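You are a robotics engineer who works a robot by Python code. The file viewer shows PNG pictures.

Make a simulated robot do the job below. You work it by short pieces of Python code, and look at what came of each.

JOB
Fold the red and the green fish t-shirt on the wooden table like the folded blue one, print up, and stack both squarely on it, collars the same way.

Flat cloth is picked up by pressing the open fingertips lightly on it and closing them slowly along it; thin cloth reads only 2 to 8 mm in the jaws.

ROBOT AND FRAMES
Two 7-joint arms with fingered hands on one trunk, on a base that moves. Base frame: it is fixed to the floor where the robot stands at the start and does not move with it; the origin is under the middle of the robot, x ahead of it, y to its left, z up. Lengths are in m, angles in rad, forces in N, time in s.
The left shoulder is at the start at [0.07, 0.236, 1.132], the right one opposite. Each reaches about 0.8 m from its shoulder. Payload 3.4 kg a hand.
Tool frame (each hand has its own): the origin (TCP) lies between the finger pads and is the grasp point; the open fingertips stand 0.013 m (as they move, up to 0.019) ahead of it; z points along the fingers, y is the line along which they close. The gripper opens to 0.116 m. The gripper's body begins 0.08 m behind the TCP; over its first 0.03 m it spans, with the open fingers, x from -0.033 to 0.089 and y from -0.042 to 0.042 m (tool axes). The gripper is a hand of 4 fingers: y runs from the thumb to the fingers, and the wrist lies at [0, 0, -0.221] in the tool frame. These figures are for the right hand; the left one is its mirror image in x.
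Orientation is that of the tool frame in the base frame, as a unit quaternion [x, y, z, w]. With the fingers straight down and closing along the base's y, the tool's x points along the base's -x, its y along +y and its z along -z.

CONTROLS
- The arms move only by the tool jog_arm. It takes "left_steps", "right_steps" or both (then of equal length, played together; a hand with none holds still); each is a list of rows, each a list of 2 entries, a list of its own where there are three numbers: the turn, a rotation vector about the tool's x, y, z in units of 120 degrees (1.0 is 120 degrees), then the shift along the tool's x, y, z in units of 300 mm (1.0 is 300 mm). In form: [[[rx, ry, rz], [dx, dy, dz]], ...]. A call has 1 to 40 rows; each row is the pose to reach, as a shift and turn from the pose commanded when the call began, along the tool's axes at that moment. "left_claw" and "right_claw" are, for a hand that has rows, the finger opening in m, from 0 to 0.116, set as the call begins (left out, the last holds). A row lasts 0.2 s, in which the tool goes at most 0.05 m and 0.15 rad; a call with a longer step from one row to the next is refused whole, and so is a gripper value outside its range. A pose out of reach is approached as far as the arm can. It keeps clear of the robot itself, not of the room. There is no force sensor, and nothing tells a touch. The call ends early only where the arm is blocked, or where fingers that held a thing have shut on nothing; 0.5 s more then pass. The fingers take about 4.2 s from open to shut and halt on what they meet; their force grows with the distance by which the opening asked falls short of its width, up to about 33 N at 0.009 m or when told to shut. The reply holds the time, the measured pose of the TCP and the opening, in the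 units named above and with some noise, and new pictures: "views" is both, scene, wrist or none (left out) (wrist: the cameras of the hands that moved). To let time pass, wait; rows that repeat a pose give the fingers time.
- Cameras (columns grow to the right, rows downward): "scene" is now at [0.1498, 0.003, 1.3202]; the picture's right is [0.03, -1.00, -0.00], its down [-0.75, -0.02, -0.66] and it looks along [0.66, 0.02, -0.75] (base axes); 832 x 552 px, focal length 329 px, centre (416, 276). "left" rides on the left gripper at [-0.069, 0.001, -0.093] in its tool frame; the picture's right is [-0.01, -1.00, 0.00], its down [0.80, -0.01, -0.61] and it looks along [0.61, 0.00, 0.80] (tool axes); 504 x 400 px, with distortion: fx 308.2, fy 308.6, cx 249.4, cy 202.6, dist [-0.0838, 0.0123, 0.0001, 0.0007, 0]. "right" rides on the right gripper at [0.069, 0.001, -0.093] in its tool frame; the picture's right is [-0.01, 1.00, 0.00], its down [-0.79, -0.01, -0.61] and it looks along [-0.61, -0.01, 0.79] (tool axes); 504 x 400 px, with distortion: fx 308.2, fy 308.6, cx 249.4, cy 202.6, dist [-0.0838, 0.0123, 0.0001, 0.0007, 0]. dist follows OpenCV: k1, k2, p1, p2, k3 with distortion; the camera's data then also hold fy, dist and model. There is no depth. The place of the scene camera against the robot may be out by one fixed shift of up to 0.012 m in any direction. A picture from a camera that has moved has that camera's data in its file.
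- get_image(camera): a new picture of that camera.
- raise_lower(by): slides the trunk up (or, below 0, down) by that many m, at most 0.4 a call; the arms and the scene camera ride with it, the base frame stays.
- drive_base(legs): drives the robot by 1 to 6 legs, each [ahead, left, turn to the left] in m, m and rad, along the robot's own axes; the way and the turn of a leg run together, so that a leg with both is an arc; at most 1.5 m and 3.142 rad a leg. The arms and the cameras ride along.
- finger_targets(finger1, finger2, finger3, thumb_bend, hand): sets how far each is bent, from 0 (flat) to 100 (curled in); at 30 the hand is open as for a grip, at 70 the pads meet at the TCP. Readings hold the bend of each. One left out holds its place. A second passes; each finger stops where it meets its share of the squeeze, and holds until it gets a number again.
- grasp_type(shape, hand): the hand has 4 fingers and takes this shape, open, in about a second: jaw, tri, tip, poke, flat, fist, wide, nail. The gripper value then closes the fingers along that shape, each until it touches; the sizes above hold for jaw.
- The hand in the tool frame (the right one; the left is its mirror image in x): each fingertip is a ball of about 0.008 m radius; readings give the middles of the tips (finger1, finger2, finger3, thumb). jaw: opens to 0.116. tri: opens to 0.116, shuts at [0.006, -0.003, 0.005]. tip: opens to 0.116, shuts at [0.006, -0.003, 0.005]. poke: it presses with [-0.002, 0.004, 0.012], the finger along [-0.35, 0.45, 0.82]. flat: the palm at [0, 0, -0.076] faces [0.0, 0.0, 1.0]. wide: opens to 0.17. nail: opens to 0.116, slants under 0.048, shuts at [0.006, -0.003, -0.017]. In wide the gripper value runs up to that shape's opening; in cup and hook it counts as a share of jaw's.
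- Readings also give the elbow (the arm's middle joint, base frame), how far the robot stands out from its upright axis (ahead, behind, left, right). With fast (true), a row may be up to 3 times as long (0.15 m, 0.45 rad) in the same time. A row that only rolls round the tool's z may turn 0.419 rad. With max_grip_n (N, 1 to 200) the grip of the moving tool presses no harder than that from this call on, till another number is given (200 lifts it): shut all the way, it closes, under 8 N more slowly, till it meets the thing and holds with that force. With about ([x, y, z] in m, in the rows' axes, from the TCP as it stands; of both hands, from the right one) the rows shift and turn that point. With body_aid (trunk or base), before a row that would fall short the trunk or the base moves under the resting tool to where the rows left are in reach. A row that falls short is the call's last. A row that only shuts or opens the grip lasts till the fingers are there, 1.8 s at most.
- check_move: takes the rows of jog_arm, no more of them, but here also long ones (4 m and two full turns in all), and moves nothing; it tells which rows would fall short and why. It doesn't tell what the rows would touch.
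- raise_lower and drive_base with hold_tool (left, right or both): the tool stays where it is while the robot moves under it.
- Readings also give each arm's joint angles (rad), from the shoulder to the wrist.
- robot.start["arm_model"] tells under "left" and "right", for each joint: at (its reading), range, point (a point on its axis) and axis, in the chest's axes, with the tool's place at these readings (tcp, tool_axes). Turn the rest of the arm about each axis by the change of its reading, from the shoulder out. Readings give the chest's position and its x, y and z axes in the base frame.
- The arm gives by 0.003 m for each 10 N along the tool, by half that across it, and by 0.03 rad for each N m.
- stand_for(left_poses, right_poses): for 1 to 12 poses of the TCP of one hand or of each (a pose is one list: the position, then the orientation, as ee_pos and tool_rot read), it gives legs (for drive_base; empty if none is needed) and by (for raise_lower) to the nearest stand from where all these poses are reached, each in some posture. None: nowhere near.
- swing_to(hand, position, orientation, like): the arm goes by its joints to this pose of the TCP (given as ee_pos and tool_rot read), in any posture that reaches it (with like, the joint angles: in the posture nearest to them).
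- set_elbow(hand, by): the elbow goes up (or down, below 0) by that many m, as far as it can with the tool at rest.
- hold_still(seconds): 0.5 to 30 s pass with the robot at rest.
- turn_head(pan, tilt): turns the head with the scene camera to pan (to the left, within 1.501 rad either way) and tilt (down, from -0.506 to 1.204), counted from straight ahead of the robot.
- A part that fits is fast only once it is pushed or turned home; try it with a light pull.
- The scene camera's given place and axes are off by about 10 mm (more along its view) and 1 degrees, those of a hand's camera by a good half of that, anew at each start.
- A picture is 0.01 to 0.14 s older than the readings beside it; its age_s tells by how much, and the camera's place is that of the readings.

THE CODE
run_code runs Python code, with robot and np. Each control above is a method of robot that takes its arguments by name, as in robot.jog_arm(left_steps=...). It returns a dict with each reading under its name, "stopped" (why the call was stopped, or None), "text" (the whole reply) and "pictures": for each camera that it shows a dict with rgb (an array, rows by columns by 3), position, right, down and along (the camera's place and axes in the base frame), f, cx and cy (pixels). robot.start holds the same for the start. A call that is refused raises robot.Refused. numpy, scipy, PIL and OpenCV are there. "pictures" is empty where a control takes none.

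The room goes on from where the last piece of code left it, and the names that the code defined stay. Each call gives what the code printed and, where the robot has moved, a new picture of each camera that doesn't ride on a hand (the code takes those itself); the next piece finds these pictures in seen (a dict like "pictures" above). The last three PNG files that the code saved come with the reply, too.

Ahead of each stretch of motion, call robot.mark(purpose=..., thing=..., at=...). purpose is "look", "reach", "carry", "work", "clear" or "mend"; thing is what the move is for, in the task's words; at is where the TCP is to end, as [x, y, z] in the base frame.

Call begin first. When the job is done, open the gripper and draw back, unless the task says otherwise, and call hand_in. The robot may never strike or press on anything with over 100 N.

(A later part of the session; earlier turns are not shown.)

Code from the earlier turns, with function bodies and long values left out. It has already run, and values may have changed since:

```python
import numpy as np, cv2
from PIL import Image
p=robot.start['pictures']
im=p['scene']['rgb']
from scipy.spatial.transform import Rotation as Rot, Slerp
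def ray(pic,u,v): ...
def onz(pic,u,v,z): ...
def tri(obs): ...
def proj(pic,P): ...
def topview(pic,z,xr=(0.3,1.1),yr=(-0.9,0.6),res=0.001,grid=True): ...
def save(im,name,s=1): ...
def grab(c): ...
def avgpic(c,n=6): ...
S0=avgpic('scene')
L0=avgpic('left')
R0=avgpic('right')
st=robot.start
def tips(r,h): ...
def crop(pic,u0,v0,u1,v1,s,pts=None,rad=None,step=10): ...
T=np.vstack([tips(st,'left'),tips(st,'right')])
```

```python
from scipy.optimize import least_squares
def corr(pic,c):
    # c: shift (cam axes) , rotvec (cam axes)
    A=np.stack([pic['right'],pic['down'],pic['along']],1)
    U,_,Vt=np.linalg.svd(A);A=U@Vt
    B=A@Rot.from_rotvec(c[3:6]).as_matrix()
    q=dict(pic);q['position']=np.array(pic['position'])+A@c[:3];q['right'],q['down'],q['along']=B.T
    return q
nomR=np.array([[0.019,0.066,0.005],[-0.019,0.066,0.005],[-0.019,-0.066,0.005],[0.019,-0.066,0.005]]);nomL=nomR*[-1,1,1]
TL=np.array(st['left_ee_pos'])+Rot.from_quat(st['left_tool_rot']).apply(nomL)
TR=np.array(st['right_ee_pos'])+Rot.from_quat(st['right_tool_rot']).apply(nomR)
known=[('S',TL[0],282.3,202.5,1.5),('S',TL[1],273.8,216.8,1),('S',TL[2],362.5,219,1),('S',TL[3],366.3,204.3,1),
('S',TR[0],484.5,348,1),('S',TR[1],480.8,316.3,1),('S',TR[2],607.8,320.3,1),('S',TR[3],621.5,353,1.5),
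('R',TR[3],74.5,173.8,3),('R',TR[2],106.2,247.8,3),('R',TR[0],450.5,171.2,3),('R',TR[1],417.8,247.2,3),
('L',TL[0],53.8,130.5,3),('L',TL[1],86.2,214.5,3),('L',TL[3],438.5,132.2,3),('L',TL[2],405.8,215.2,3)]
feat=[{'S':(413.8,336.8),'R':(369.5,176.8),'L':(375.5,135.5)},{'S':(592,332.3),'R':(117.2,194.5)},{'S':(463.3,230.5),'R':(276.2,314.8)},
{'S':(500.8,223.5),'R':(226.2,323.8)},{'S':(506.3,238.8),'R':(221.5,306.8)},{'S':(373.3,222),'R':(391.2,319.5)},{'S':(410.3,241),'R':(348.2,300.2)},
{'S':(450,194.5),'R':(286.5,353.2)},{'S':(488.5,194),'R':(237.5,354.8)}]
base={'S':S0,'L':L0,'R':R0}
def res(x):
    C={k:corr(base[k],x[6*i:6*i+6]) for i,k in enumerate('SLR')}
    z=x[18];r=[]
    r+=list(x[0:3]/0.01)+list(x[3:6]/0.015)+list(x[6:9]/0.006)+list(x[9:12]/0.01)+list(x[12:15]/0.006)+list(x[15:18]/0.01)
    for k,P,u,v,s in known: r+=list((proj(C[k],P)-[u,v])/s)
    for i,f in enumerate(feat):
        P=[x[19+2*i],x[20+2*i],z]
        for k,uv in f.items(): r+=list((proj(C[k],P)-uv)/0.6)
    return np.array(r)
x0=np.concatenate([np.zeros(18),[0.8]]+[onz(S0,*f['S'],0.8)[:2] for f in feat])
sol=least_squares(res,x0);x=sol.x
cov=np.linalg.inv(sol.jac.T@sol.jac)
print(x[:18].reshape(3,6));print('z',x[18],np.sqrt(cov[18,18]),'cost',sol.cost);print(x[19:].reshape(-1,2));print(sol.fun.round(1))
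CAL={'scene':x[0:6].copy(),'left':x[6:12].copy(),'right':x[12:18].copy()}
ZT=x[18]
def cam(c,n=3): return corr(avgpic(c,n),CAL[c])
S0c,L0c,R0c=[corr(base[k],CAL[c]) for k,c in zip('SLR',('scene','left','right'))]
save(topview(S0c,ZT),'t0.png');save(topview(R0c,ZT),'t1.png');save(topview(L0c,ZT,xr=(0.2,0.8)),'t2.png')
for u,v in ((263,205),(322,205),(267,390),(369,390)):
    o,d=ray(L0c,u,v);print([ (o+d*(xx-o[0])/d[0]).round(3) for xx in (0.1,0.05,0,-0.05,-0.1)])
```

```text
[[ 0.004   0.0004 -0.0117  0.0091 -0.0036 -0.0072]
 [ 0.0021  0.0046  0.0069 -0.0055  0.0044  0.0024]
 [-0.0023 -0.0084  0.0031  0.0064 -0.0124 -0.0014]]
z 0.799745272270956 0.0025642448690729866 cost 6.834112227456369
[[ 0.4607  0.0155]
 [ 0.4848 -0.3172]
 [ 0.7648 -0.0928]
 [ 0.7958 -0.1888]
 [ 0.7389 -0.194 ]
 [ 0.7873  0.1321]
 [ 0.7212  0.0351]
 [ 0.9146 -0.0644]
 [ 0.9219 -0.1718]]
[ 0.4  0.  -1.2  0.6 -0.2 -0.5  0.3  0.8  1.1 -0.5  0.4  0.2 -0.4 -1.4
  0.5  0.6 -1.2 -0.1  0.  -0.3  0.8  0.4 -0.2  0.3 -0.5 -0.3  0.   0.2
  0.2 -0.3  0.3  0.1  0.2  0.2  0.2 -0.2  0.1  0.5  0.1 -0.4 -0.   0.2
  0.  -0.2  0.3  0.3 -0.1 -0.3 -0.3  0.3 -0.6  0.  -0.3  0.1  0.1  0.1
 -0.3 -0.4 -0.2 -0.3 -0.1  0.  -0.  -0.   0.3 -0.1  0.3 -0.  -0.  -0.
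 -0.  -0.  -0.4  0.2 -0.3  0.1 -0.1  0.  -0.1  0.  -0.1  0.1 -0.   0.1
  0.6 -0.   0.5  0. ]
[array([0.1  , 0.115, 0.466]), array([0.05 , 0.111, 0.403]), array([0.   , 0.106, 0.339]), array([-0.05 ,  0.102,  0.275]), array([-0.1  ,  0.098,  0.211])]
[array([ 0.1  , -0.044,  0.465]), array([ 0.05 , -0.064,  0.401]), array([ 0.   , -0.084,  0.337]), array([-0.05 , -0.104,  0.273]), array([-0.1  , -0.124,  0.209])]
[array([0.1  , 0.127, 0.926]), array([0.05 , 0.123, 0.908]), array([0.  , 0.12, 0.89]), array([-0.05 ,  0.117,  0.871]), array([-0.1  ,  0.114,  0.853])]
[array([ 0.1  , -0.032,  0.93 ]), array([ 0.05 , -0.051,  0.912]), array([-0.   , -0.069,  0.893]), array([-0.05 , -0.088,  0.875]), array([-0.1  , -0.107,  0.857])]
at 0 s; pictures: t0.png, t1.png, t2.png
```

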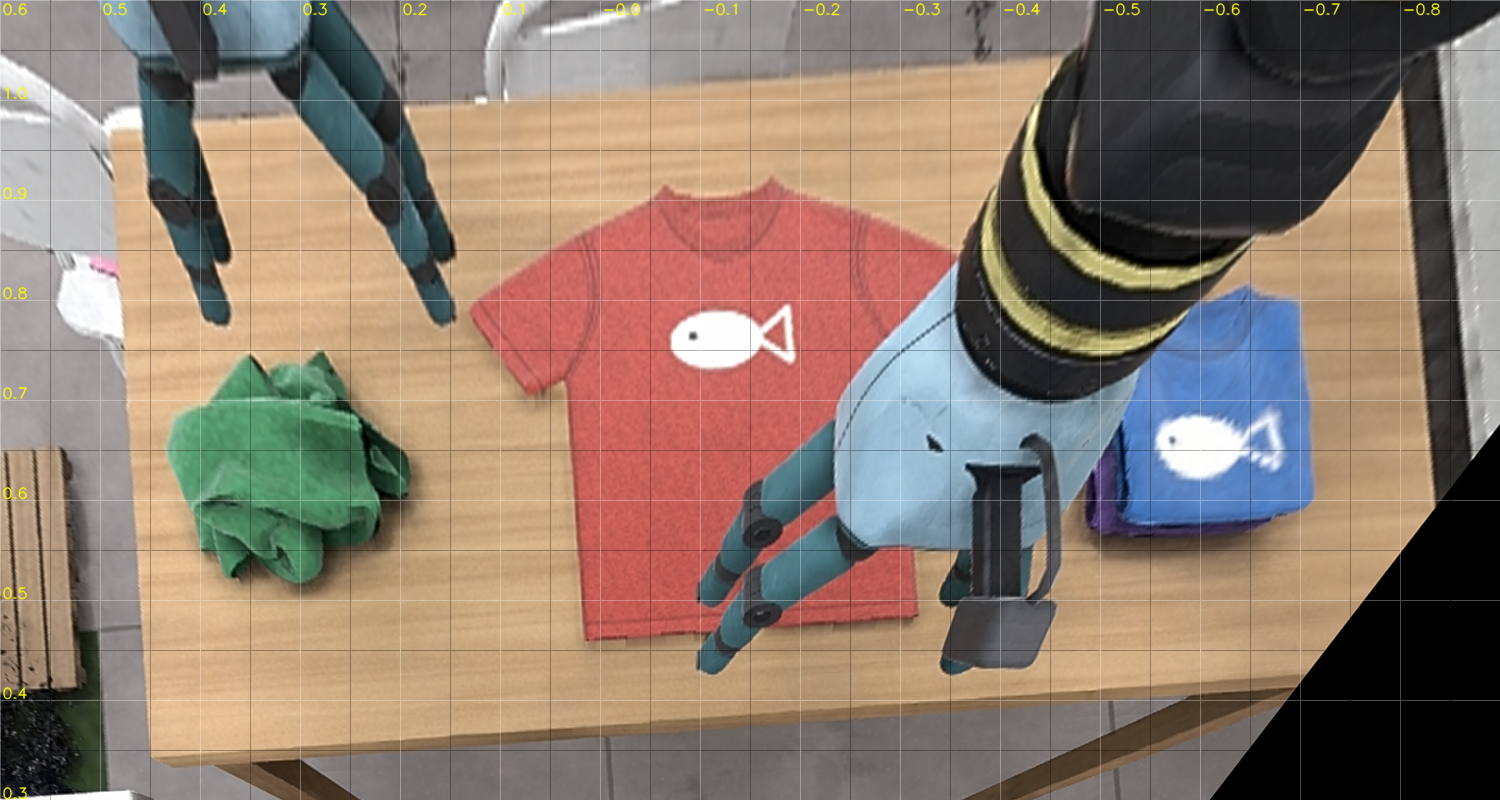

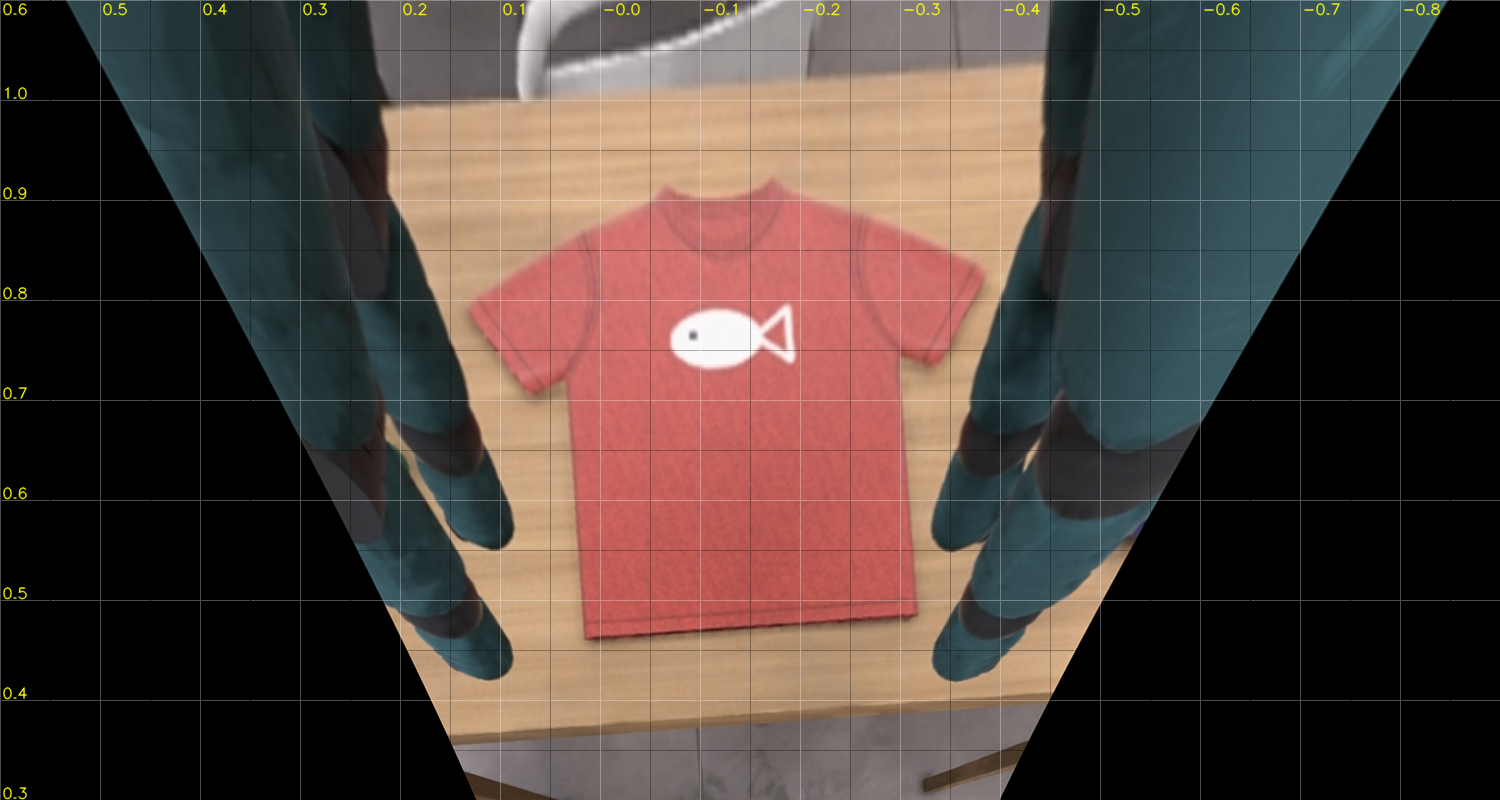

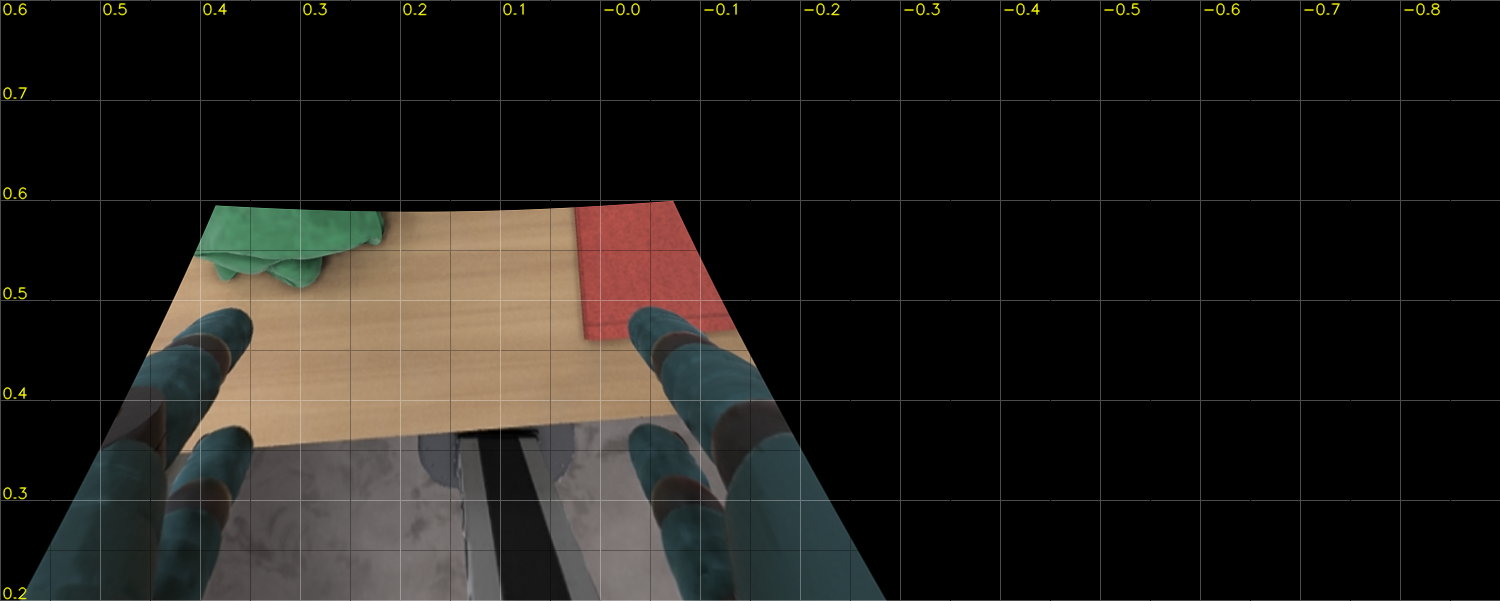

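```python
from scipy.interpolate import CubicSpline, PchipInterpolator
TH=0.072
Uv=np.array([np.cos(TH),np.sin(TH),0]);Vv=np.array([-np.sin(TH),np.cos(TH),0]);O=np.array([0.386,-0.157,0])
def W(u,v,z): return O+u*Uv+v*Vv+np.array([0,0,z])
def toT(P): d=np.asarray(P)-O; return np.array([d@Uv,d@Vv,P[2]])
RD=Rot.from_quat([0,1,0,0])
def ori(yaw=0,pitch=0,roll=0,th=None):
    # yaw(deg) about vertical from default; pitch>0: fingers point toward +u ; roll>0: fingers point toward +v
    th=TH if th is None else th
    return Rot.from_euler('z',th)*Rot.from_euler('x',roll,degrees=True)*Rot.from_euler('y',-pitch,degrees=True)*Rot.from_euler('z',yaw,degrees=True)*RD
LAST=dict(st);CMD={}
def sync(r=None,hands=('left','right')):
    r=r or LAST
    for h in hands: CMD[h]=(np.array(r[h+'_ee_pos'],float),Rot.from_quat(r[h+'_tool_rot']))
sync()
def rows_of(h,poses,start=None):
    p0,R0=start or CMD[h];out=[]
    for p,R in poses:
        out.append([[round(float(a),6) for a in (R0.inv()*R).as_rotvec()/np.radians(120)],[round(float(a),6) for a in R0.inv().apply(np.asarray(p)-p0)/0.3]])
    return out
def check(left=None,right=None):
    kw={}
    if left: kw['left_steps']=rows_of('left',left)
    if right: kw['right_steps']=rows_of('right',right)
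    try:
        r=robot.check_move(**kw);return r['text']
    except robot.Refused as e: return 'REF '+str(e)
def Rb(x,y,z,**k): return (np.array([x,y,z]),ori(th=0,**k))
for yl in (90,-90):
    print('yaw',yl)
    L=[Rb(0.58,0.15,0.9,yaw=yl),Rb(0.58,0.15,0.81,yaw=yl),Rb(0.52,0.15,1.05,yaw=yl,pitch=20),Rb(0.6,0.15,1.27,yaw=yl,pitch=60),Rb(0.45,0.15,1.05,yaw=yl,pitch=40),Rb(0.25,0.15,0.81,yaw=yl,pitch=0)]
    R=[Rb(0.58,-0.15,0.9,yaw=-yl),Rb(0.58,-0.15,0.81,yaw=-yl),Rb(0.52,-0.15,1.05,yaw=-yl,pitch=20),Rb(0.6,-0.15,1.27,yaw=-yl,pitch=60),Rb(0.45,-0.15,1.05,yaw=-yl,pitch=40),Rb(0.25,-0.15,0.81,yaw=-yl,pitch=0)]
    print(check(L,R))
print(robot.check_move(left_steps=rows_of('left',L[:1])))
```

```text
yaw 90
left hand would fall short: row 6 (row 6: joint 4 at its end (1 is at the shoulder); short by 0.213 m and 0.506 rad; the last pose is in reach with the trunk moved by 0.05 m; with body_aid the robot looks for a place from which the rows are in reach)
right hand would fall short: row 6 (row 6: joint 4 at its end (1 is at the shoulder); short by 0.213 m and 0.506 rad; the last pose is in reach with the trunk moved by 0.05 m; with body_aid the robot looks for a place from which the rows are in reach)
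left fingertips at the last pose, as now bent (base frame): [[0.183, 0.17, 0.805], [0.183, 0.132, 0.805], [0.315, 0.132, 0.805], [0.315, 0.17, 0.805]]
right fingertips at the last pose, as now bent (base frame): [[0.315, -0.131, 0.805], [0.315, -0.169, 0.806], [0.183, -0.169, 0.805], [0.183, -0.131, 0.805]]
yaw -90
left hand would fall short: row 6 (row 6: joint 4 at its end (1 is at the shoulder); short by 0.213 m and 0.506 rad; the last pose is in reach with the trunk moved by 0.05 m; with body_aid the robot looks for a place from which the rows are in reach)
right hand would fall short: row 6 (row 6: joint 4 at its end (1 is at the shoulder); short by 0.212 m and 0.506 rad; the last pose is in reach with the trunk moved by 0.05 m; with body_aid the robot looks for a place from which the rows are in reach)
left fingertips at the last pose, as now bent (base frame): [[0.315, 0.132, 0.805], [0.315, 0.17, 0.805], [0.183, 0.17, 0.805], [0.183, 0.132, 0.805]]
right fingertips at the last pose, as now bent (base frame): [[0.183, -0.169, 0.805], [0.183, -0.131, 0.805], [0.315, -0.131, 0.805], [0.315, -0.169, 0.806]]
{'stopped': None, 'text': 'every row is in reach\nleft fingertips at the last pose, as now bent (base frame): [[0.645, 0.131, 0.896], [0.645, 0.169, 0.896], [0.513, 0.169, 0.896], [0.513, 0.131, 0.896]]', 'every row is in reach': '', 'left fingertips at the last pose, as now bent (base frame)': [[0.645, 0.131, 0.896], [0.645, 0.169, 0.896], [0.513, 0.169, 0.896], [0.513, 0.131, 0.896]], 'pictures': {}}
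at 0 s; pictures: scene
```

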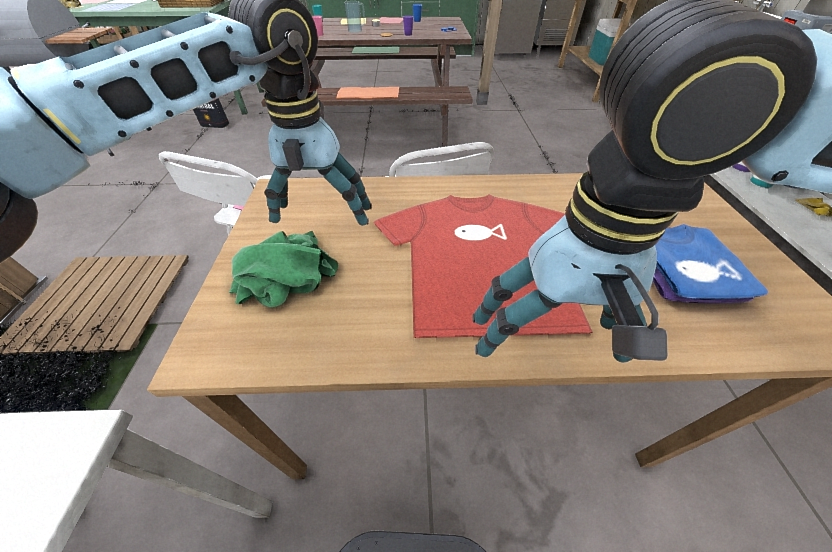

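```python
def stand_now(r=None):
    r=r or LAST
    c=np.array(r['chest position']);ax=np.array(r['chest axes'][0])
    return c,np.arctan2(ax[1],ax[0])
def emul(poses,u,v,hd,z):
    c,h0=stand_now();c1=W(u,v,z);Rr=Rot.from_euler('z',h0-(TH+np.radians(hd)))
    return [(c+Rr.apply(p-c1),Rr*R) for p,R in poses]
def P(u,v,z,**k): return (W(u,v,z),ori(**k))
def short(t): return ' | '.join(l[:230] for l in t.split('\n') if 'fingertips' not in l)
def flip(s):
    return [P(0.475,s*.15,0.92,yaw=90),P(0.475,s*.15,0.805,yaw=90),P(0.45,s*.15,0.92,yaw=90,pitch=10),P(0.45,s*.15,1.1,yaw=90,pitch=30),P(0.52,s*.15,1.25,yaw=90,pitch=45),P(0.42,s*.15,1.12,yaw=90,pitch=45),P(0.27,s*.15,0.96,yaw=90,pitch=35),P(0.13,s*.15,0.81,yaw=90,pitch=25)]
for u in (-0.12,-0.08,-0.04):
    for z in (1.2,1.26,1.32):
        print(u,z,short(check(emul(flip(1),u,0,0,z),emul(flip(-1),u,0,0,z))))
```

```text
-0.12 1.2 left hand would fall short: row 7, 8 (row 7: joint 4 at its end (1 is at the shoulder); short by 0.034 m and 0.017 rad; the last pose is in reach with the trunk moved by 0.05 m; with body_aid the robot looks for a place from which | right hand would fall short: row 7, 8 (row 7: joint 4 at its end (1 is at the shoulder); short by 0.034 m and 0.017 rad; the last pose is in reach with the trunk moved by 0.05 m; with body_aid the robot looks for a place from whic
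-0.12 1.26 left hand would fall short: row 2, 8 (row 2: the arm is stretched; short by 0.005 m and 0.0 rad; another posture of the arm reaches the last pose; with body_aid the robot looks for a place from which the rows are in reach) | right hand would fall short: row 2 (row 2: the arm is stretched; short by 0.005 m and 0.0 rad; another posture of the arm reaches the last pose; with body_aid the robot looks for a place from which the rows are in reach)
-0.12 1.32 left hand would fall short: row 2, 8 (row 2: the arm is stretched; short by 0.065 m and 0.0 rad; another posture of the arm reaches the last pose; with body_aid the robot looks for a place from which the rows are in reach) | right hand would fall short: row 2 (row 2: the arm is stretched; short by 0.065 m and 0.0 rad; another posture of the arm reaches the last pose; with body_aid the robot looks for a place from which the rows are in reach)
-0.08 1.2 left hand would fall short: row 7, 8 (row 7: joint 4 at its end (1 is at the shoulder); short by 0.116 m and 0.087 rad; the last pose is in reach with the trunk moved by 0.05 m; with body_aid the robot looks for a place from which | right hand would fall short: row 7, 8 (row 7: joint 4 at its end (1 is at the shoulder); short by 0.115 m and 0.087 rad; the last pose is in reach with the trunk moved by 0.05 m; with body_aid the robot looks for a place from whic
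-0.08 1.26 left hand would fall short: row 7, 8 (row 7: joint 4 at its end (1 is at the shoulder); short by 0.1 m and 0.07 rad; another posture of the arm reaches the last pose; with body_aid the robot looks for a place from which the rows a | right hand would fall short: row 7, 8 (row 7: joint 4 at its end (1 is at the shoulder); short by 0.1 m and 0.07 rad; another posture of the arm reaches the last pose; with body_aid the robot looks for a place from which the rows 
-0.08 1.32 left hand would fall short: row 8 (row 8: joint 3, 5 at its end (1 is at the shoulder); short by 0.164 m and 0.157 rad; another posture of the arm reaches the last pose; with body_aid the robot looks for a place from which the row
-0.04 1.2 left hand would fall short: row 7, 8 (row 7: joint 4 at its end (1 is at the shoulder); short by 0.177 m and 0.157 rad; the last pose is in reach with the trunk moved by 0.05 m; with body_aid the robot looks for a place from which | right hand would fall short: row 7, 8 (row 7: joint 4 at its end (1 is at the shoulder); short by 0.177 m and 0.157 rad; the last pose is in reach with the trunk moved by 0.05 m; with body_aid the robot looks for a place from whic
-0.04 1.26 left hand would fall short: row 7, 8 (row 7: joint 4 at its end (1 is at the shoulder); short by 0.187 m and 0.157 rad; another posture of the arm reaches the last pose; with body_aid the robot looks for a place from which the row | right hand would fall short: row 7, 8 (row 7: joint 4 at its end (1 is at the shoulder); short by 0.187 m and 0.157 rad; another posture of the arm reaches the last pose; with body_aid the robot looks for a place from which the ro
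-0.04 1.32 left hand would fall short: row 7, 8 (row 7: joint 4 at its end (1 is at the shoulder); short by 0.161 m and 0.14 rad; another posture of the arm reaches the last pose; with body_aid the robot looks for a place from which the rows | right hand would fall short: row 7, 8 (row 7: joint 4 at its end (1 is at the shoulder); short by 0.161 m and 0.14 rad; another posture of the arm reaches the last pose; with body_aid the robot looks for a place from which the row
at 0 s; pictures: scene
```

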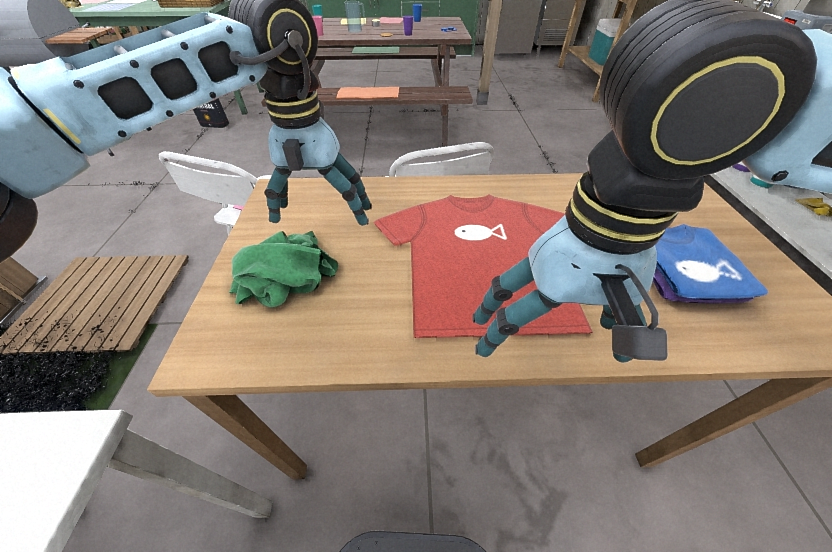

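```python
def upd(r):
    global LAST
    LAST={**LAST,**{k:v for k,v in r.items() if k!='pictures'}}
    if r.get('stopped'): print('STOPPED',r['stopped'])
    return r
def show(r=None):
    r=r or LAST
    for h in ('left','right'):
        p=np.array(r[h+'_ee_pos']);R=Rot.from_quat(r[h+'_tool_rot'])
        print(h,'T',toT(p),'err',(p-CMD[h][0]),'rot err %.3f'%(CMD[h][1].inv()*R).magnitude(),'w',r[h+'_grip_width'],'bend',r[h+'_bend'],'q',np.round(r[h+'_joint angles'],2))
    c,hd=stand_now(r);print('t',r['t'],'stand',toT(c),'hd',round(np.degrees(hd-TH),1))
def leg_to(u,v,hd):
    x,y,h0=LAST['robot x, y, heading'];tgt=W(u,v,0);t=TH+np.radians(hd)-h0
    d=Rot.from_euler('z',-h0).apply(tgt-[x,y,0])[:2]
    if abs(t)>1e-4:
        Vm=np.array([[np.sin(t),-(1-np.cos(t))],[1-np.cos(t),np.sin(t)]])/t;d=np.linalg.solve(Vm,d)
    return [float(d[0]),float(d[1]),float(t)]
def mark(purpose,thing,at): robot.mark(purpose=purpose,thing=thing,at=[round(float(a),3) for a in at])
def flip(s):
    return [P(0.475,s*.135,0.92,yaw=90),P(0.475,s*.135,0.81,yaw=90),P(0.45,s*.135,0.92,yaw=90,pitch=10),P(0.45,s*.135,1.1,yaw=90,pitch=25),P(0.52,s*.135,1.25,yaw=90,pitch=35),P(0.42,s*.135,1.12,yaw=90,pitch=30),P(0.28,s*.135,0.96,yaw=90,pitch=15),P(0.15,s*.135,0.81,yaw=90,pitch=10)]
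t=check(emul(flip(1),-0.11,0,0,1.23),emul(flip(-1),-0.11,0,0,1.23));print(short(t))
if 'every row' in t:
    mark('reach','red t-shirt',W(0.475,0.135,0.81))
    upd(robot.raise_lower(by=0.10))
    r=upd(robot.drive_base(legs=[leg_to(-0.11,0,0)]));sync();show()
    S1=cam('scene');save(topview(S1,ZT),'t0.png')
```

```text
every row is in reach
left T [0.4313 0.1543 1.1221] err [0. 0. 0.] rot err 0.000 w 0.116 bend [30.0, 30.0, 30.0, 30.0] q [ 1.84  0.55 -1.62  1.34 -1.37  1.71 -0.78]
right T [ 0.2095 -0.1338  1.1456] err [0. 0. 0.] rot err 0.000 w 0.116 bend [30.0, 30.0, 30.0, 30.0] q [ 2.    0.84 -1.5   2.24  2.04 -1.7  -0.13]
t 3.9 stand [-0.1088 -0.0054  1.2335] hd -0.1
at 4 s; pictures: scene, t0.png
```

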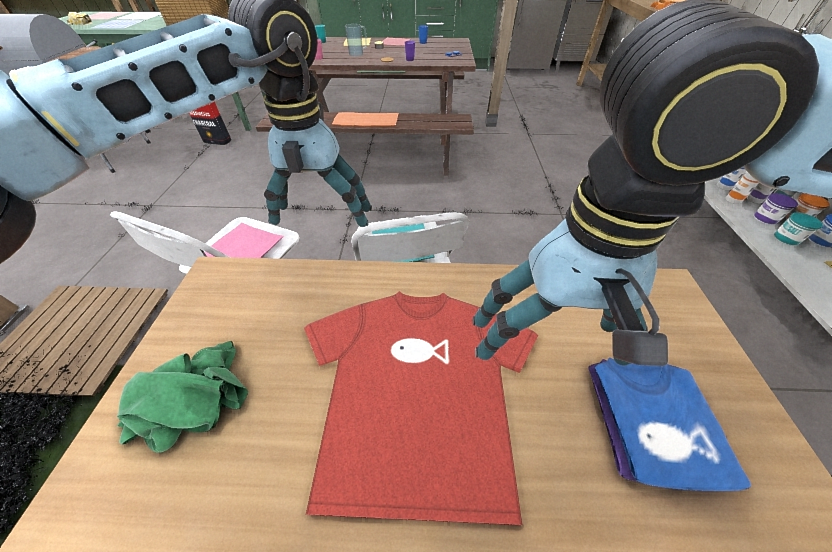

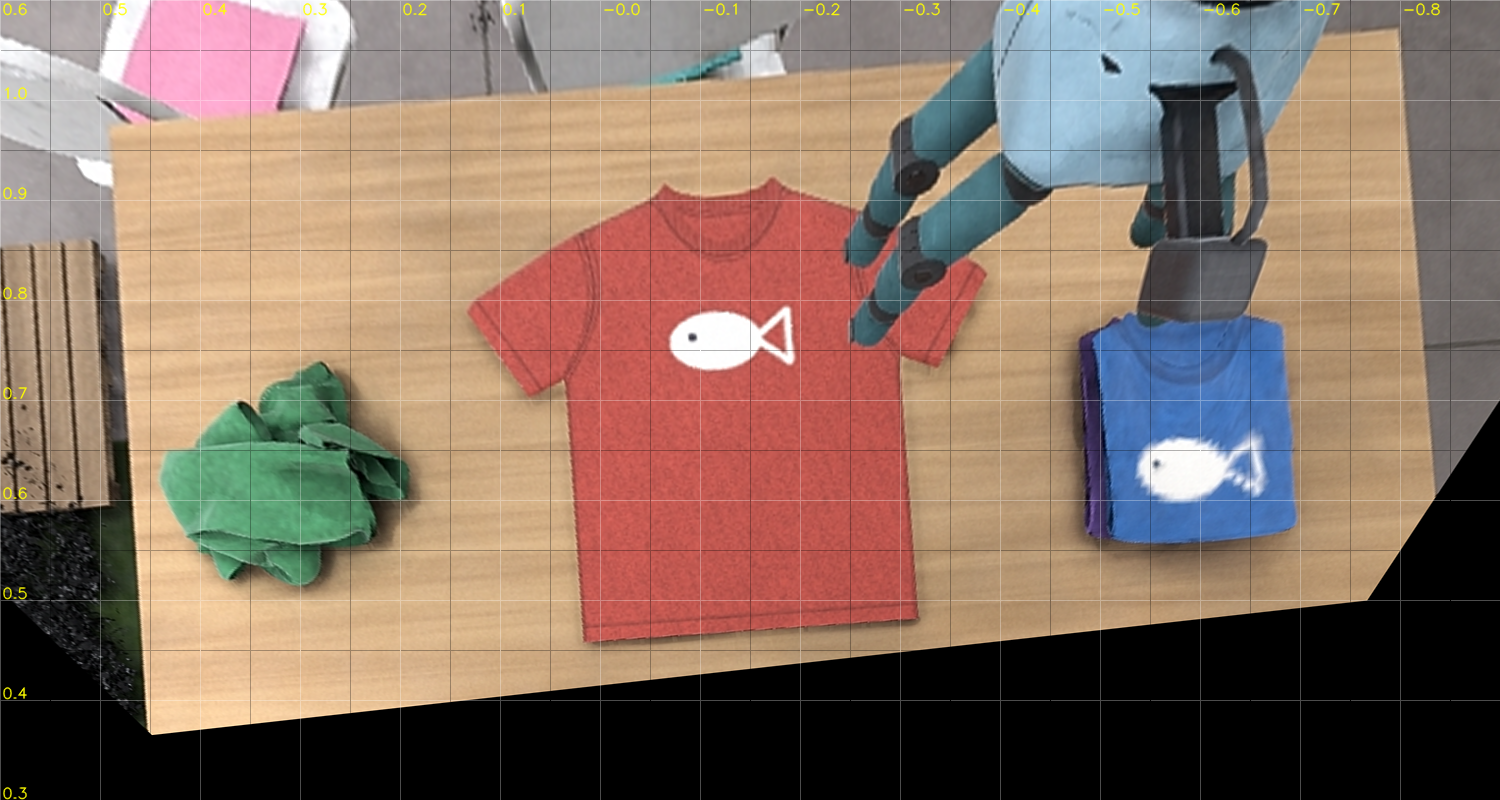

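```python
def tv(pic,z=None,ur=(-0.05,0.68),vr=(-0.68,0.66),res=0.001,grid=True,marks=()):
    z=ZT if z is None else z
    us=np.arange(ur[1],ur[0],-res);vs=np.arange(vr[1],vr[0],-res)
    A,B=np.meshgrid(us,vs,indexing='ij')
    Pw=O+A[...,None]*Uv+B[...,None]*Vv+np.array([0,0,z])
    uv=proj(pic,Pw).astype(np.float32)
    im=np.ascontiguousarray(cv2.remap(pic['rgb'],uv[...,0],uv[...,1],cv2.INTER_CUBIC))
    if grid:
        ov=im.copy()
        for x in np.arange(np.ceil(ur[0]*20)/20,ur[1]+1e-6,0.05):
            r=int(round((ur[1]-x)/res));cv2.line(ov,(0,r),(im.shape[1],r),(255,255,255) if abs(x*10-round(x*10))<1e-3 else (0,0,0),1)
        for y in np.arange(np.ceil(vr[0]*20)/20,vr[1]+1e-6,0.05):
            c=int(round((vr[1]-y)/res));cv2.line(ov,(c,0),(c,im.shape[0]),(255,255,255) if abs(y*10-round(y*10))<1e-3 else (0,0,0),1)
        im=cv2.addWeighted(ov,0.25,im,0.75,0)
        for x in np.arange(np.ceil(ur[0]*10)/10,ur[1]+1e-6,0.1):
            r=int(round((ur[1]-x)/res));cv2.putText(im,'%.1f'%x,(2,r-2),cv2.FONT_HERSHEY_SIMPLEX,0.5,(255,255,0),1,cv2.LINE_AA)
        for y in np.arange(np.ceil(vr[0]*10)/10,vr[1]+1e-6,0.1):
            c=int(round((vr[1]-y)/res));cv2.putText(im,'%.1f'%y,(c+2,14),cv2.FONT_HERSHEY_SIMPLEX,0.5,(255,255,0),1,cv2.LINE_AA)
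    for m in marks:
        cv2.circle(im,(int((vr[1]-m[1])/res),int((ur[1]-m[0])/res)),4,(255,0,255),-1)
    return im
def eye(pic,box):
    u0,v0,u1,v1=box;g=pic['rgb'][v0:v1,u0:u1].astype(float).mean(2);w=np.clip(g.max()*0.85-g,0,None)
    vv,uu=np.mgrid[v0:v1,u0:u1];return (w*uu).sum()/w.sum(),(w*vv).sum()/w.sum()
e0=eye(S0c,(681,265,688,271));e1=eye(S1,(645,433,654,441));print(e0,e1)
p,e=tri([(S0c,*e0),(S1,*e1)]);print('blue eye',toT(p),e)
e0=eye(S0c,(459,228,468,234));e1=eye(S1,(398,344,406,351));p2,e=tri([(S0c,*e0),(S1,*e1)]);print('red eye',toT(p2),e)
save(tv(S1),'t0.png');save(tv(S1,p[2],ur=(0.1,0.5),vr=(-0.6,-0.25),res=0.0004),'t1.png')
save(np.hstack([crop(S0c,220,210,360,330,6),crop(S1,110,335,250,455,6)]),'g.png')
```

```text
(np.float64(683.8741694352159), np.float64(267.73068936877075)) (np.float64(648.6354227482619), np.float64(435.7580807812749))
blue eye [ 0.21   -0.3914  0.8369] [0.0006, 0.0006]
red eye [0.3797 0.0376 0.8018] [0.0, 0.0]
at 4 s; pictures: t0.png, t1.png, g.png
```

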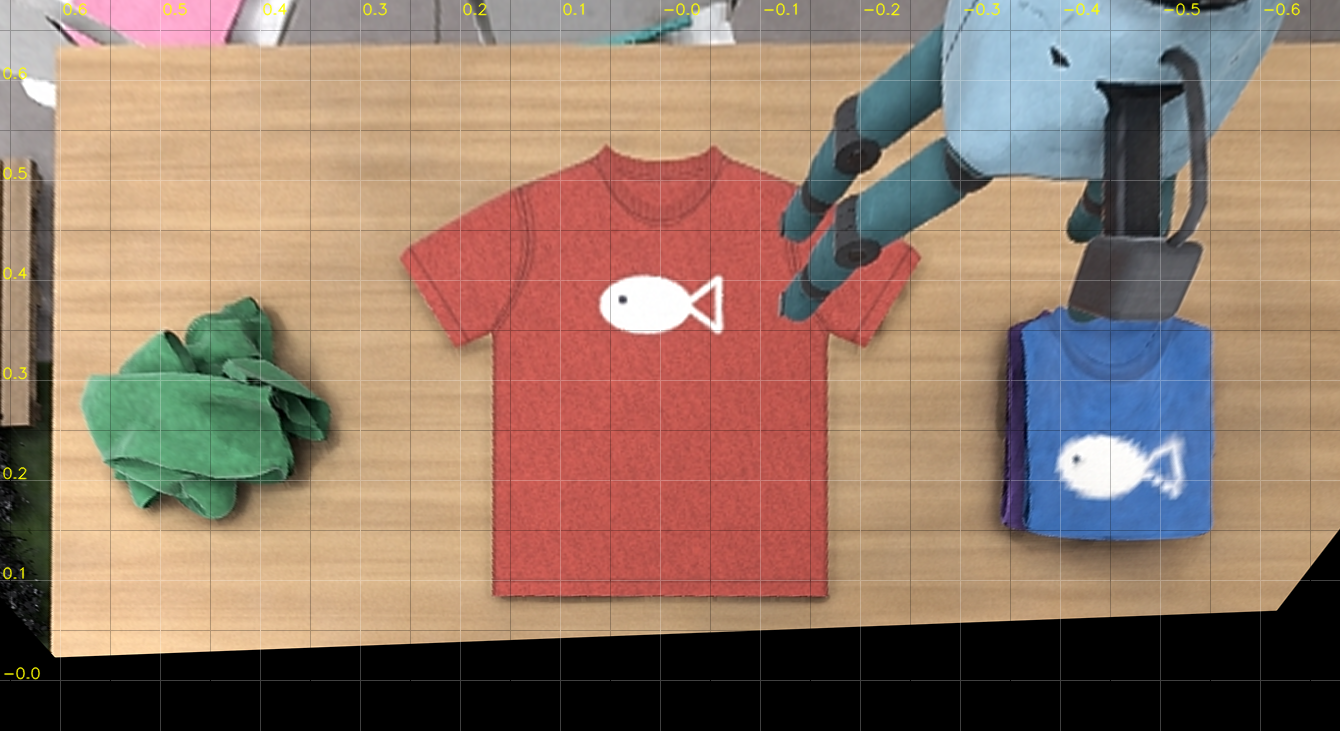

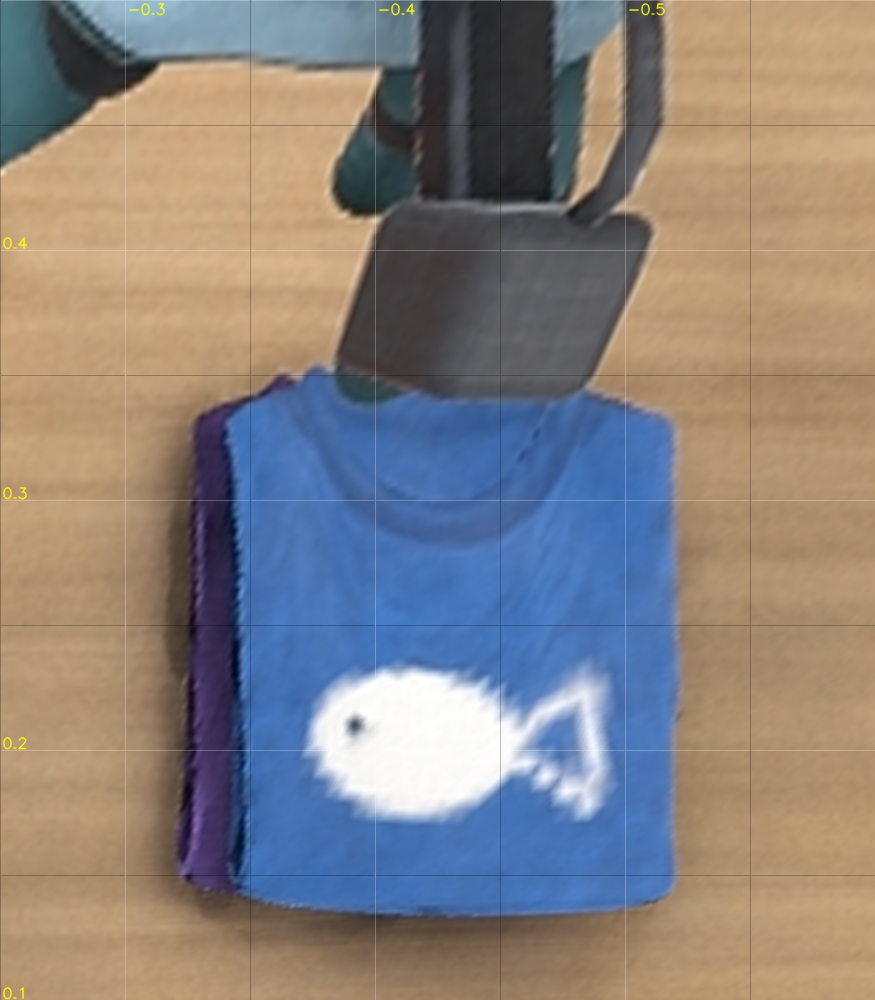

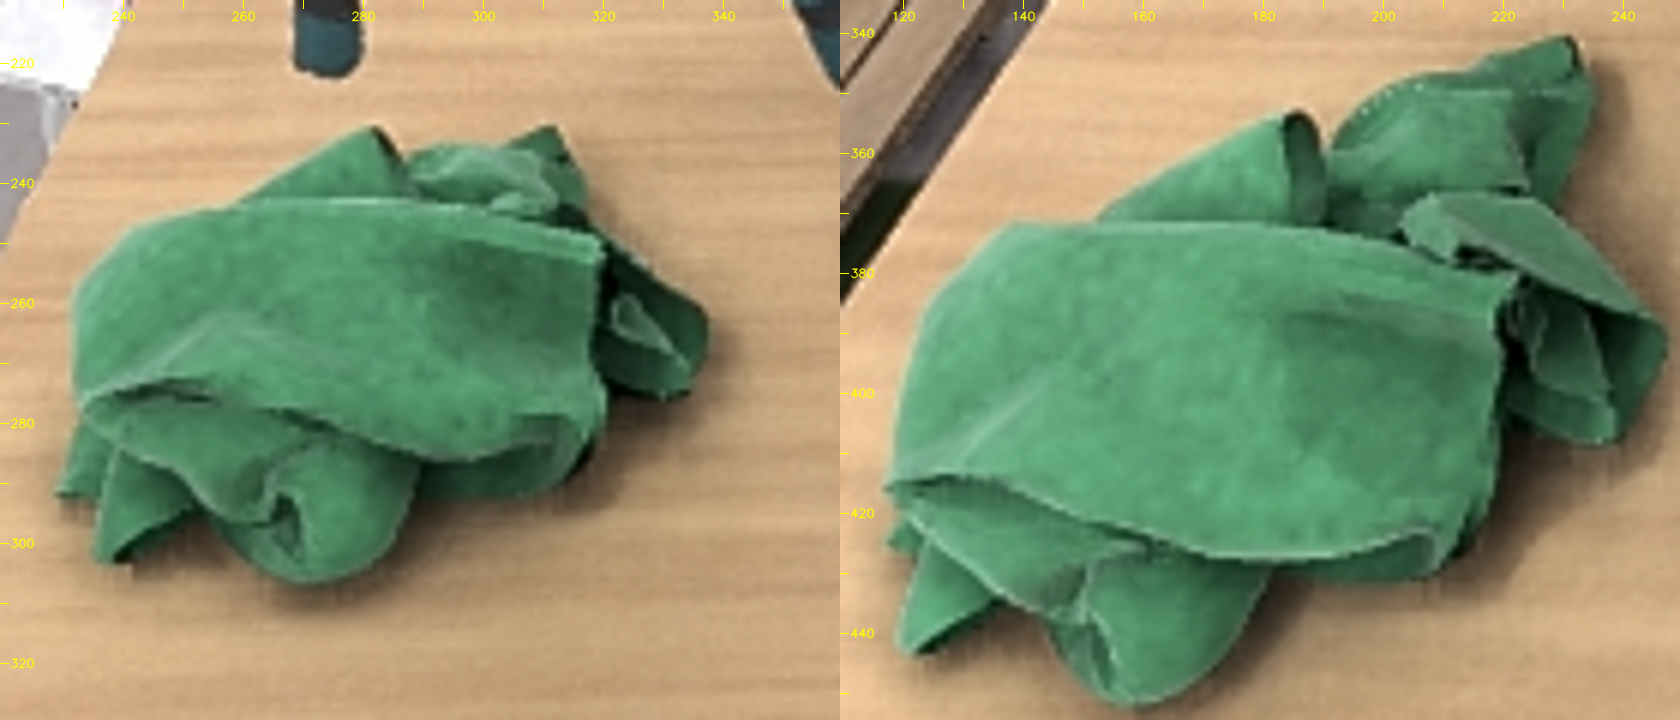

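```python
def plan(wp,speed=0.04,rs=0.12,ease=(True,True),start=None,nmin=1):
    hs=list(wp);n=len(wp[hs[0]])
    full={h:[(start or CMD)[h]]+list(wp[h]) for h in hs}
    dt=[max(max(np.linalg.norm(full[h][i+1][0]-full[h][i][0])/speed,(full[h][i].__getitem__(1).inv()*full[h][i+1][1]).magnitude()/rs,1e-3) for h in hs) for i in range(n)]
    t=np.r_[0,np.cumsum(dt)]
    N=max(int(np.ceil(t[-1]+0.7*sum(ease))),nmin)
    while True:
        w=np.ones(N)
        if N>=3:
            if ease[0]: w[0]=0.45;w[1]=min(w[1],0.85)
            if ease[1]: w[-1]=0.35;w[-2]=min(w[-2],0.75)
        ts=np.clip(np.cumsum(w)/w.sum()*t[-1],0,t[-1]);out={};ok=True
        for h in hs:
            ps=np.array([p for p,_ in full[h]])
            pp=PchipInterpolator(t,ps)(ts) if n>1 else ps[0]+np.outer(ts/t[-1],ps[1]-ps[0])
            RR=Slerp(t,Rot.concatenate([R for _,R in full[h]]))(ts)
            out[h]=[(pp[i],RR[i]) for i in range(N)]
            seq=[full[h][0]]+out[h]
            for a,b in zip(seq,seq[1:]):
                if np.linalg.norm(a[0]-b[0])>0.049 or (a[1].inv()*b[1]).magnitude()>0.147: ok=False
        if ok: return out
        N+=1
def play(pl,claw=None,views=None,chk=True,**kw):
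    N=len(next(iter(pl.values())))
    if chk:
        idx=np.unique(np.linspace(0,N-1,min(N,40)).round().astype(int))
        t=check(**{h:[pl[h][i] for i in idx] for h in pl})
        if 'every row is in reach' not in t or 'fall short' in t: raise RuntimeError(t)
    for i in range(0,N,40):
        a=dict(kw)
        for h in pl:
            a[h+'_steps']=rows_of(h,pl[h][i:i+40])
            if claw and h in claw and i==0: a[h+'_claw']=claw[h]
        if views and i+40>=N: a['views']=views
        r=upd(robot.jog_arm(**a))
        for h in pl: CMD[h]=pl[h][i:i+40][-1]
        if r.get('stopped'):
            print(r['text'][:600]);raise RuntimeError('stopped')
    return r
def move(left=None,right=None,speed=0.04,rs=0.12,claw=None,ease=(True,True),nmin=1,**kw):
    wp={}
    if left: wp['left']=left
    if right: wp['right']=right
    return play(plan(wp,speed,rs,ease,nmin=nmin),claw,**kw)
def both(f,**k): return move(left=f(1),right=f(-1),**k)
mark('reach','red t-shirt shoulders',W(0.471,0.13,0.82))
r=both(lambda s:[P(0.465,s*.135,0.90,yaw=90+s*25),P(0.471,s*.13,0.835,yaw=90+s*25)],claw={'left':0.05,'right':0.05})
show();print(r['left_fingertips'],r['right_fingertips']);print(r['text'])
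Lp,Rp=cam('left'),cam('right')
save(np.hstack([Lp['rgb'],Rp['rgb']]),'h.png',1.6)
```

```text
left T [0.4692 0.1322 0.8362] err [-0.0019  0.0021  0.0012] rot err 0.006 w 0.0494 bend [53.0, 53.0, 53.0, 53.0] q [ 1.36  0.25 -1.84  0.86 -1.52  1.18  1.06]
right T [ 0.47   -0.1286  0.8371] err [-0.0011  0.0013  0.0021] rot err 0.004 w 0.0494 bend [53.0, 53.0, 53.0, 53.0] q [ 1.31  0.22 -1.73  0.82  1.52 -1.23 -2.08]
t 9.0 stand [-0.1121 -0.0025  1.2346] hd -0.1
[[-0.0192, 0.0314, 0.005], [0.019, 0.0325, 0.0043], [0.0196, -0.0331, 0.0047], [-0.0193, -0.033, 0.0037]] [[0.0189, 0.0329, 0.0036], [-0.0192, 0.0331, 0.0034], [-0.0186, -0.0329, 0.0042], [0.0193, -0.033, 0.0056]]
t: 9.0
left_ee_pos: [0.8445, 0.0086, 0.8362]
left_tool_rot: [0.861, -0.508, 0.002, -0.001]
left_grip_width: 0.0494
left_shape: jaw
left_bend: [53.0, 53.0, 53.0, 53.0]
left_fingertips: [[-0.0192, 0.0314, 0.005], [0.019, 0.0325, 0.0043], [0.0196, -0.0331, 0.0047], [-0.0193, -0.033, 0.0037]]
left_joint angles: [1.361, 0.251, -1.845, 0.855, -1.517, 1.185, 1.058]
left_elbow: [0.584, 0.132, 1.171]
right_ee_pos: [0.864, -0.2515, 0.8371]
right_tool_rot: [-0.568, 0.823, 0.0, 0.002]
right_grip_width: 0.0494
right_shape: jaw
right_bend: [53.0, 53.0, 53.0, 53.0]
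right_fingertips: [[0.0189, 0.0329, 0.0036], [-0.0192, 0.0331, 0.0034], [-0.0186, -0.0329, 0.0042], [0.0193, -0.033, 0.0056]]
right_joint angles: [1.311, 0.225, -1.731, 0.824, 1.524, -1.234, -2.082]
right_elbow: [0.62, -0.414, 1.16]
left joints allow a turn about the tool's z of: [4.014, -1.92]
right joints allow a turn about the tool's z of: [5.061, -0.873]
trunk travel left (down, up): [-0.74, 0.2]
robot x, y, heading: [0.2678, -0.1703, 0.07]
stands out: [0.66, 0.26, 0.35, 0.34]
chest position: [0.2744, -0.1676, 1.2346]
chest axes: [[0.9976, 0.0697, -0.0037], [-0.0697, 0.9976, -0.0001], [0.0037, 0.0003, 1.0]]
head pan, tilt: [0.033, 0.852]
at 9 s; pictures: scene, h.png
```

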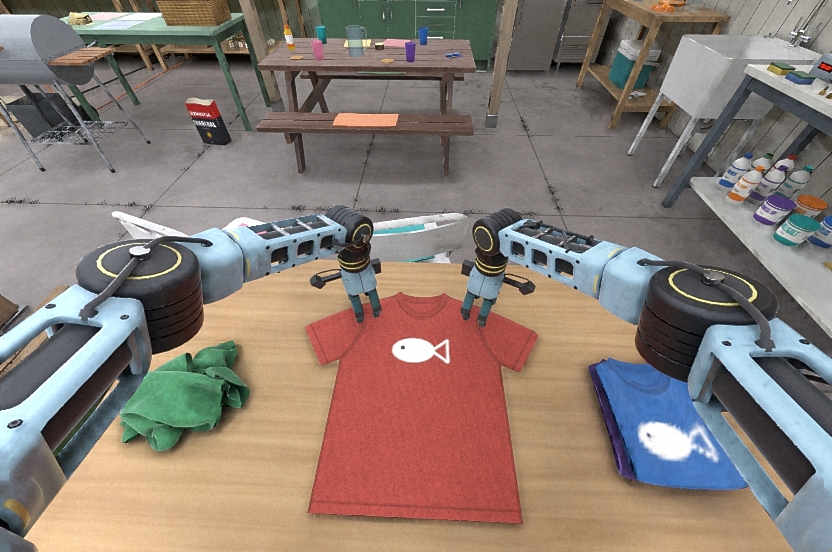

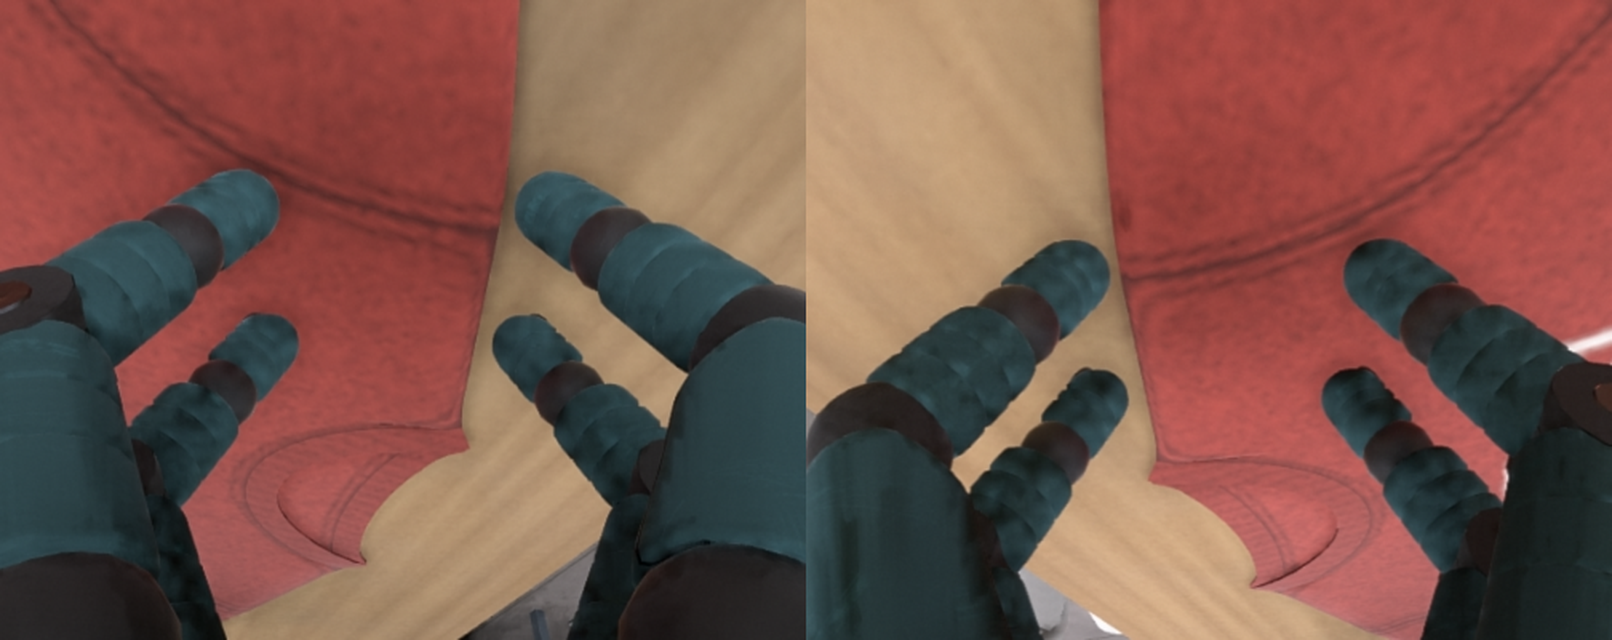

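```python
def rd(r=None):
    r=r or LAST
    for h in ('left','right'):
        p=np.array(r[h+'_ee_pos']);ft=tips(r,h)
        print(h,'cmd z %.4f'%CMD[h][0][2],'err',(p-CMD[h][0]),'rot',(CMD[h][1].inv()*Rot.from_quat(r[h+'_tool_rot'])).as_rotvec().round(3),'w',r[h+'_grip_width'],'bend',r[h+'_bend'],'tipz',ft[:,2].round(4))
for z in (0.810,0.806):
    r=both(lambda s:[P(0.471,s*.13,z,yaw=90+s*25)],speed=0.008);rd()
    if min(r['left_ee_pos'][2],r['right_ee_pos'][2])-z>0.0035: break
Lp,Rp=cam('left'),cam('right')
save(np.hstack([Lp['rgb'],Rp['rgb']]),'h.png',1.6)
```

```text
left cmd z 0.8100 err [-0.0024  0.0011  0.0046] rot [-0.001  0.003  0.004] w 0.0491 bend [54.0, 54.0, 53.0, 53.0] tipz [0.8098 0.8108 0.8099 0.8108]
right cmd z 0.8100 err [-0.0021  0.0012  0.0047] rot [ 0.002 -0.003  0.001] w 0.0494 bend [53.0, 53.0, 53.0, 53.0] tipz [0.8106 0.8113 0.8106 0.8091]
at 10 s; pictures: scene, h.png
```

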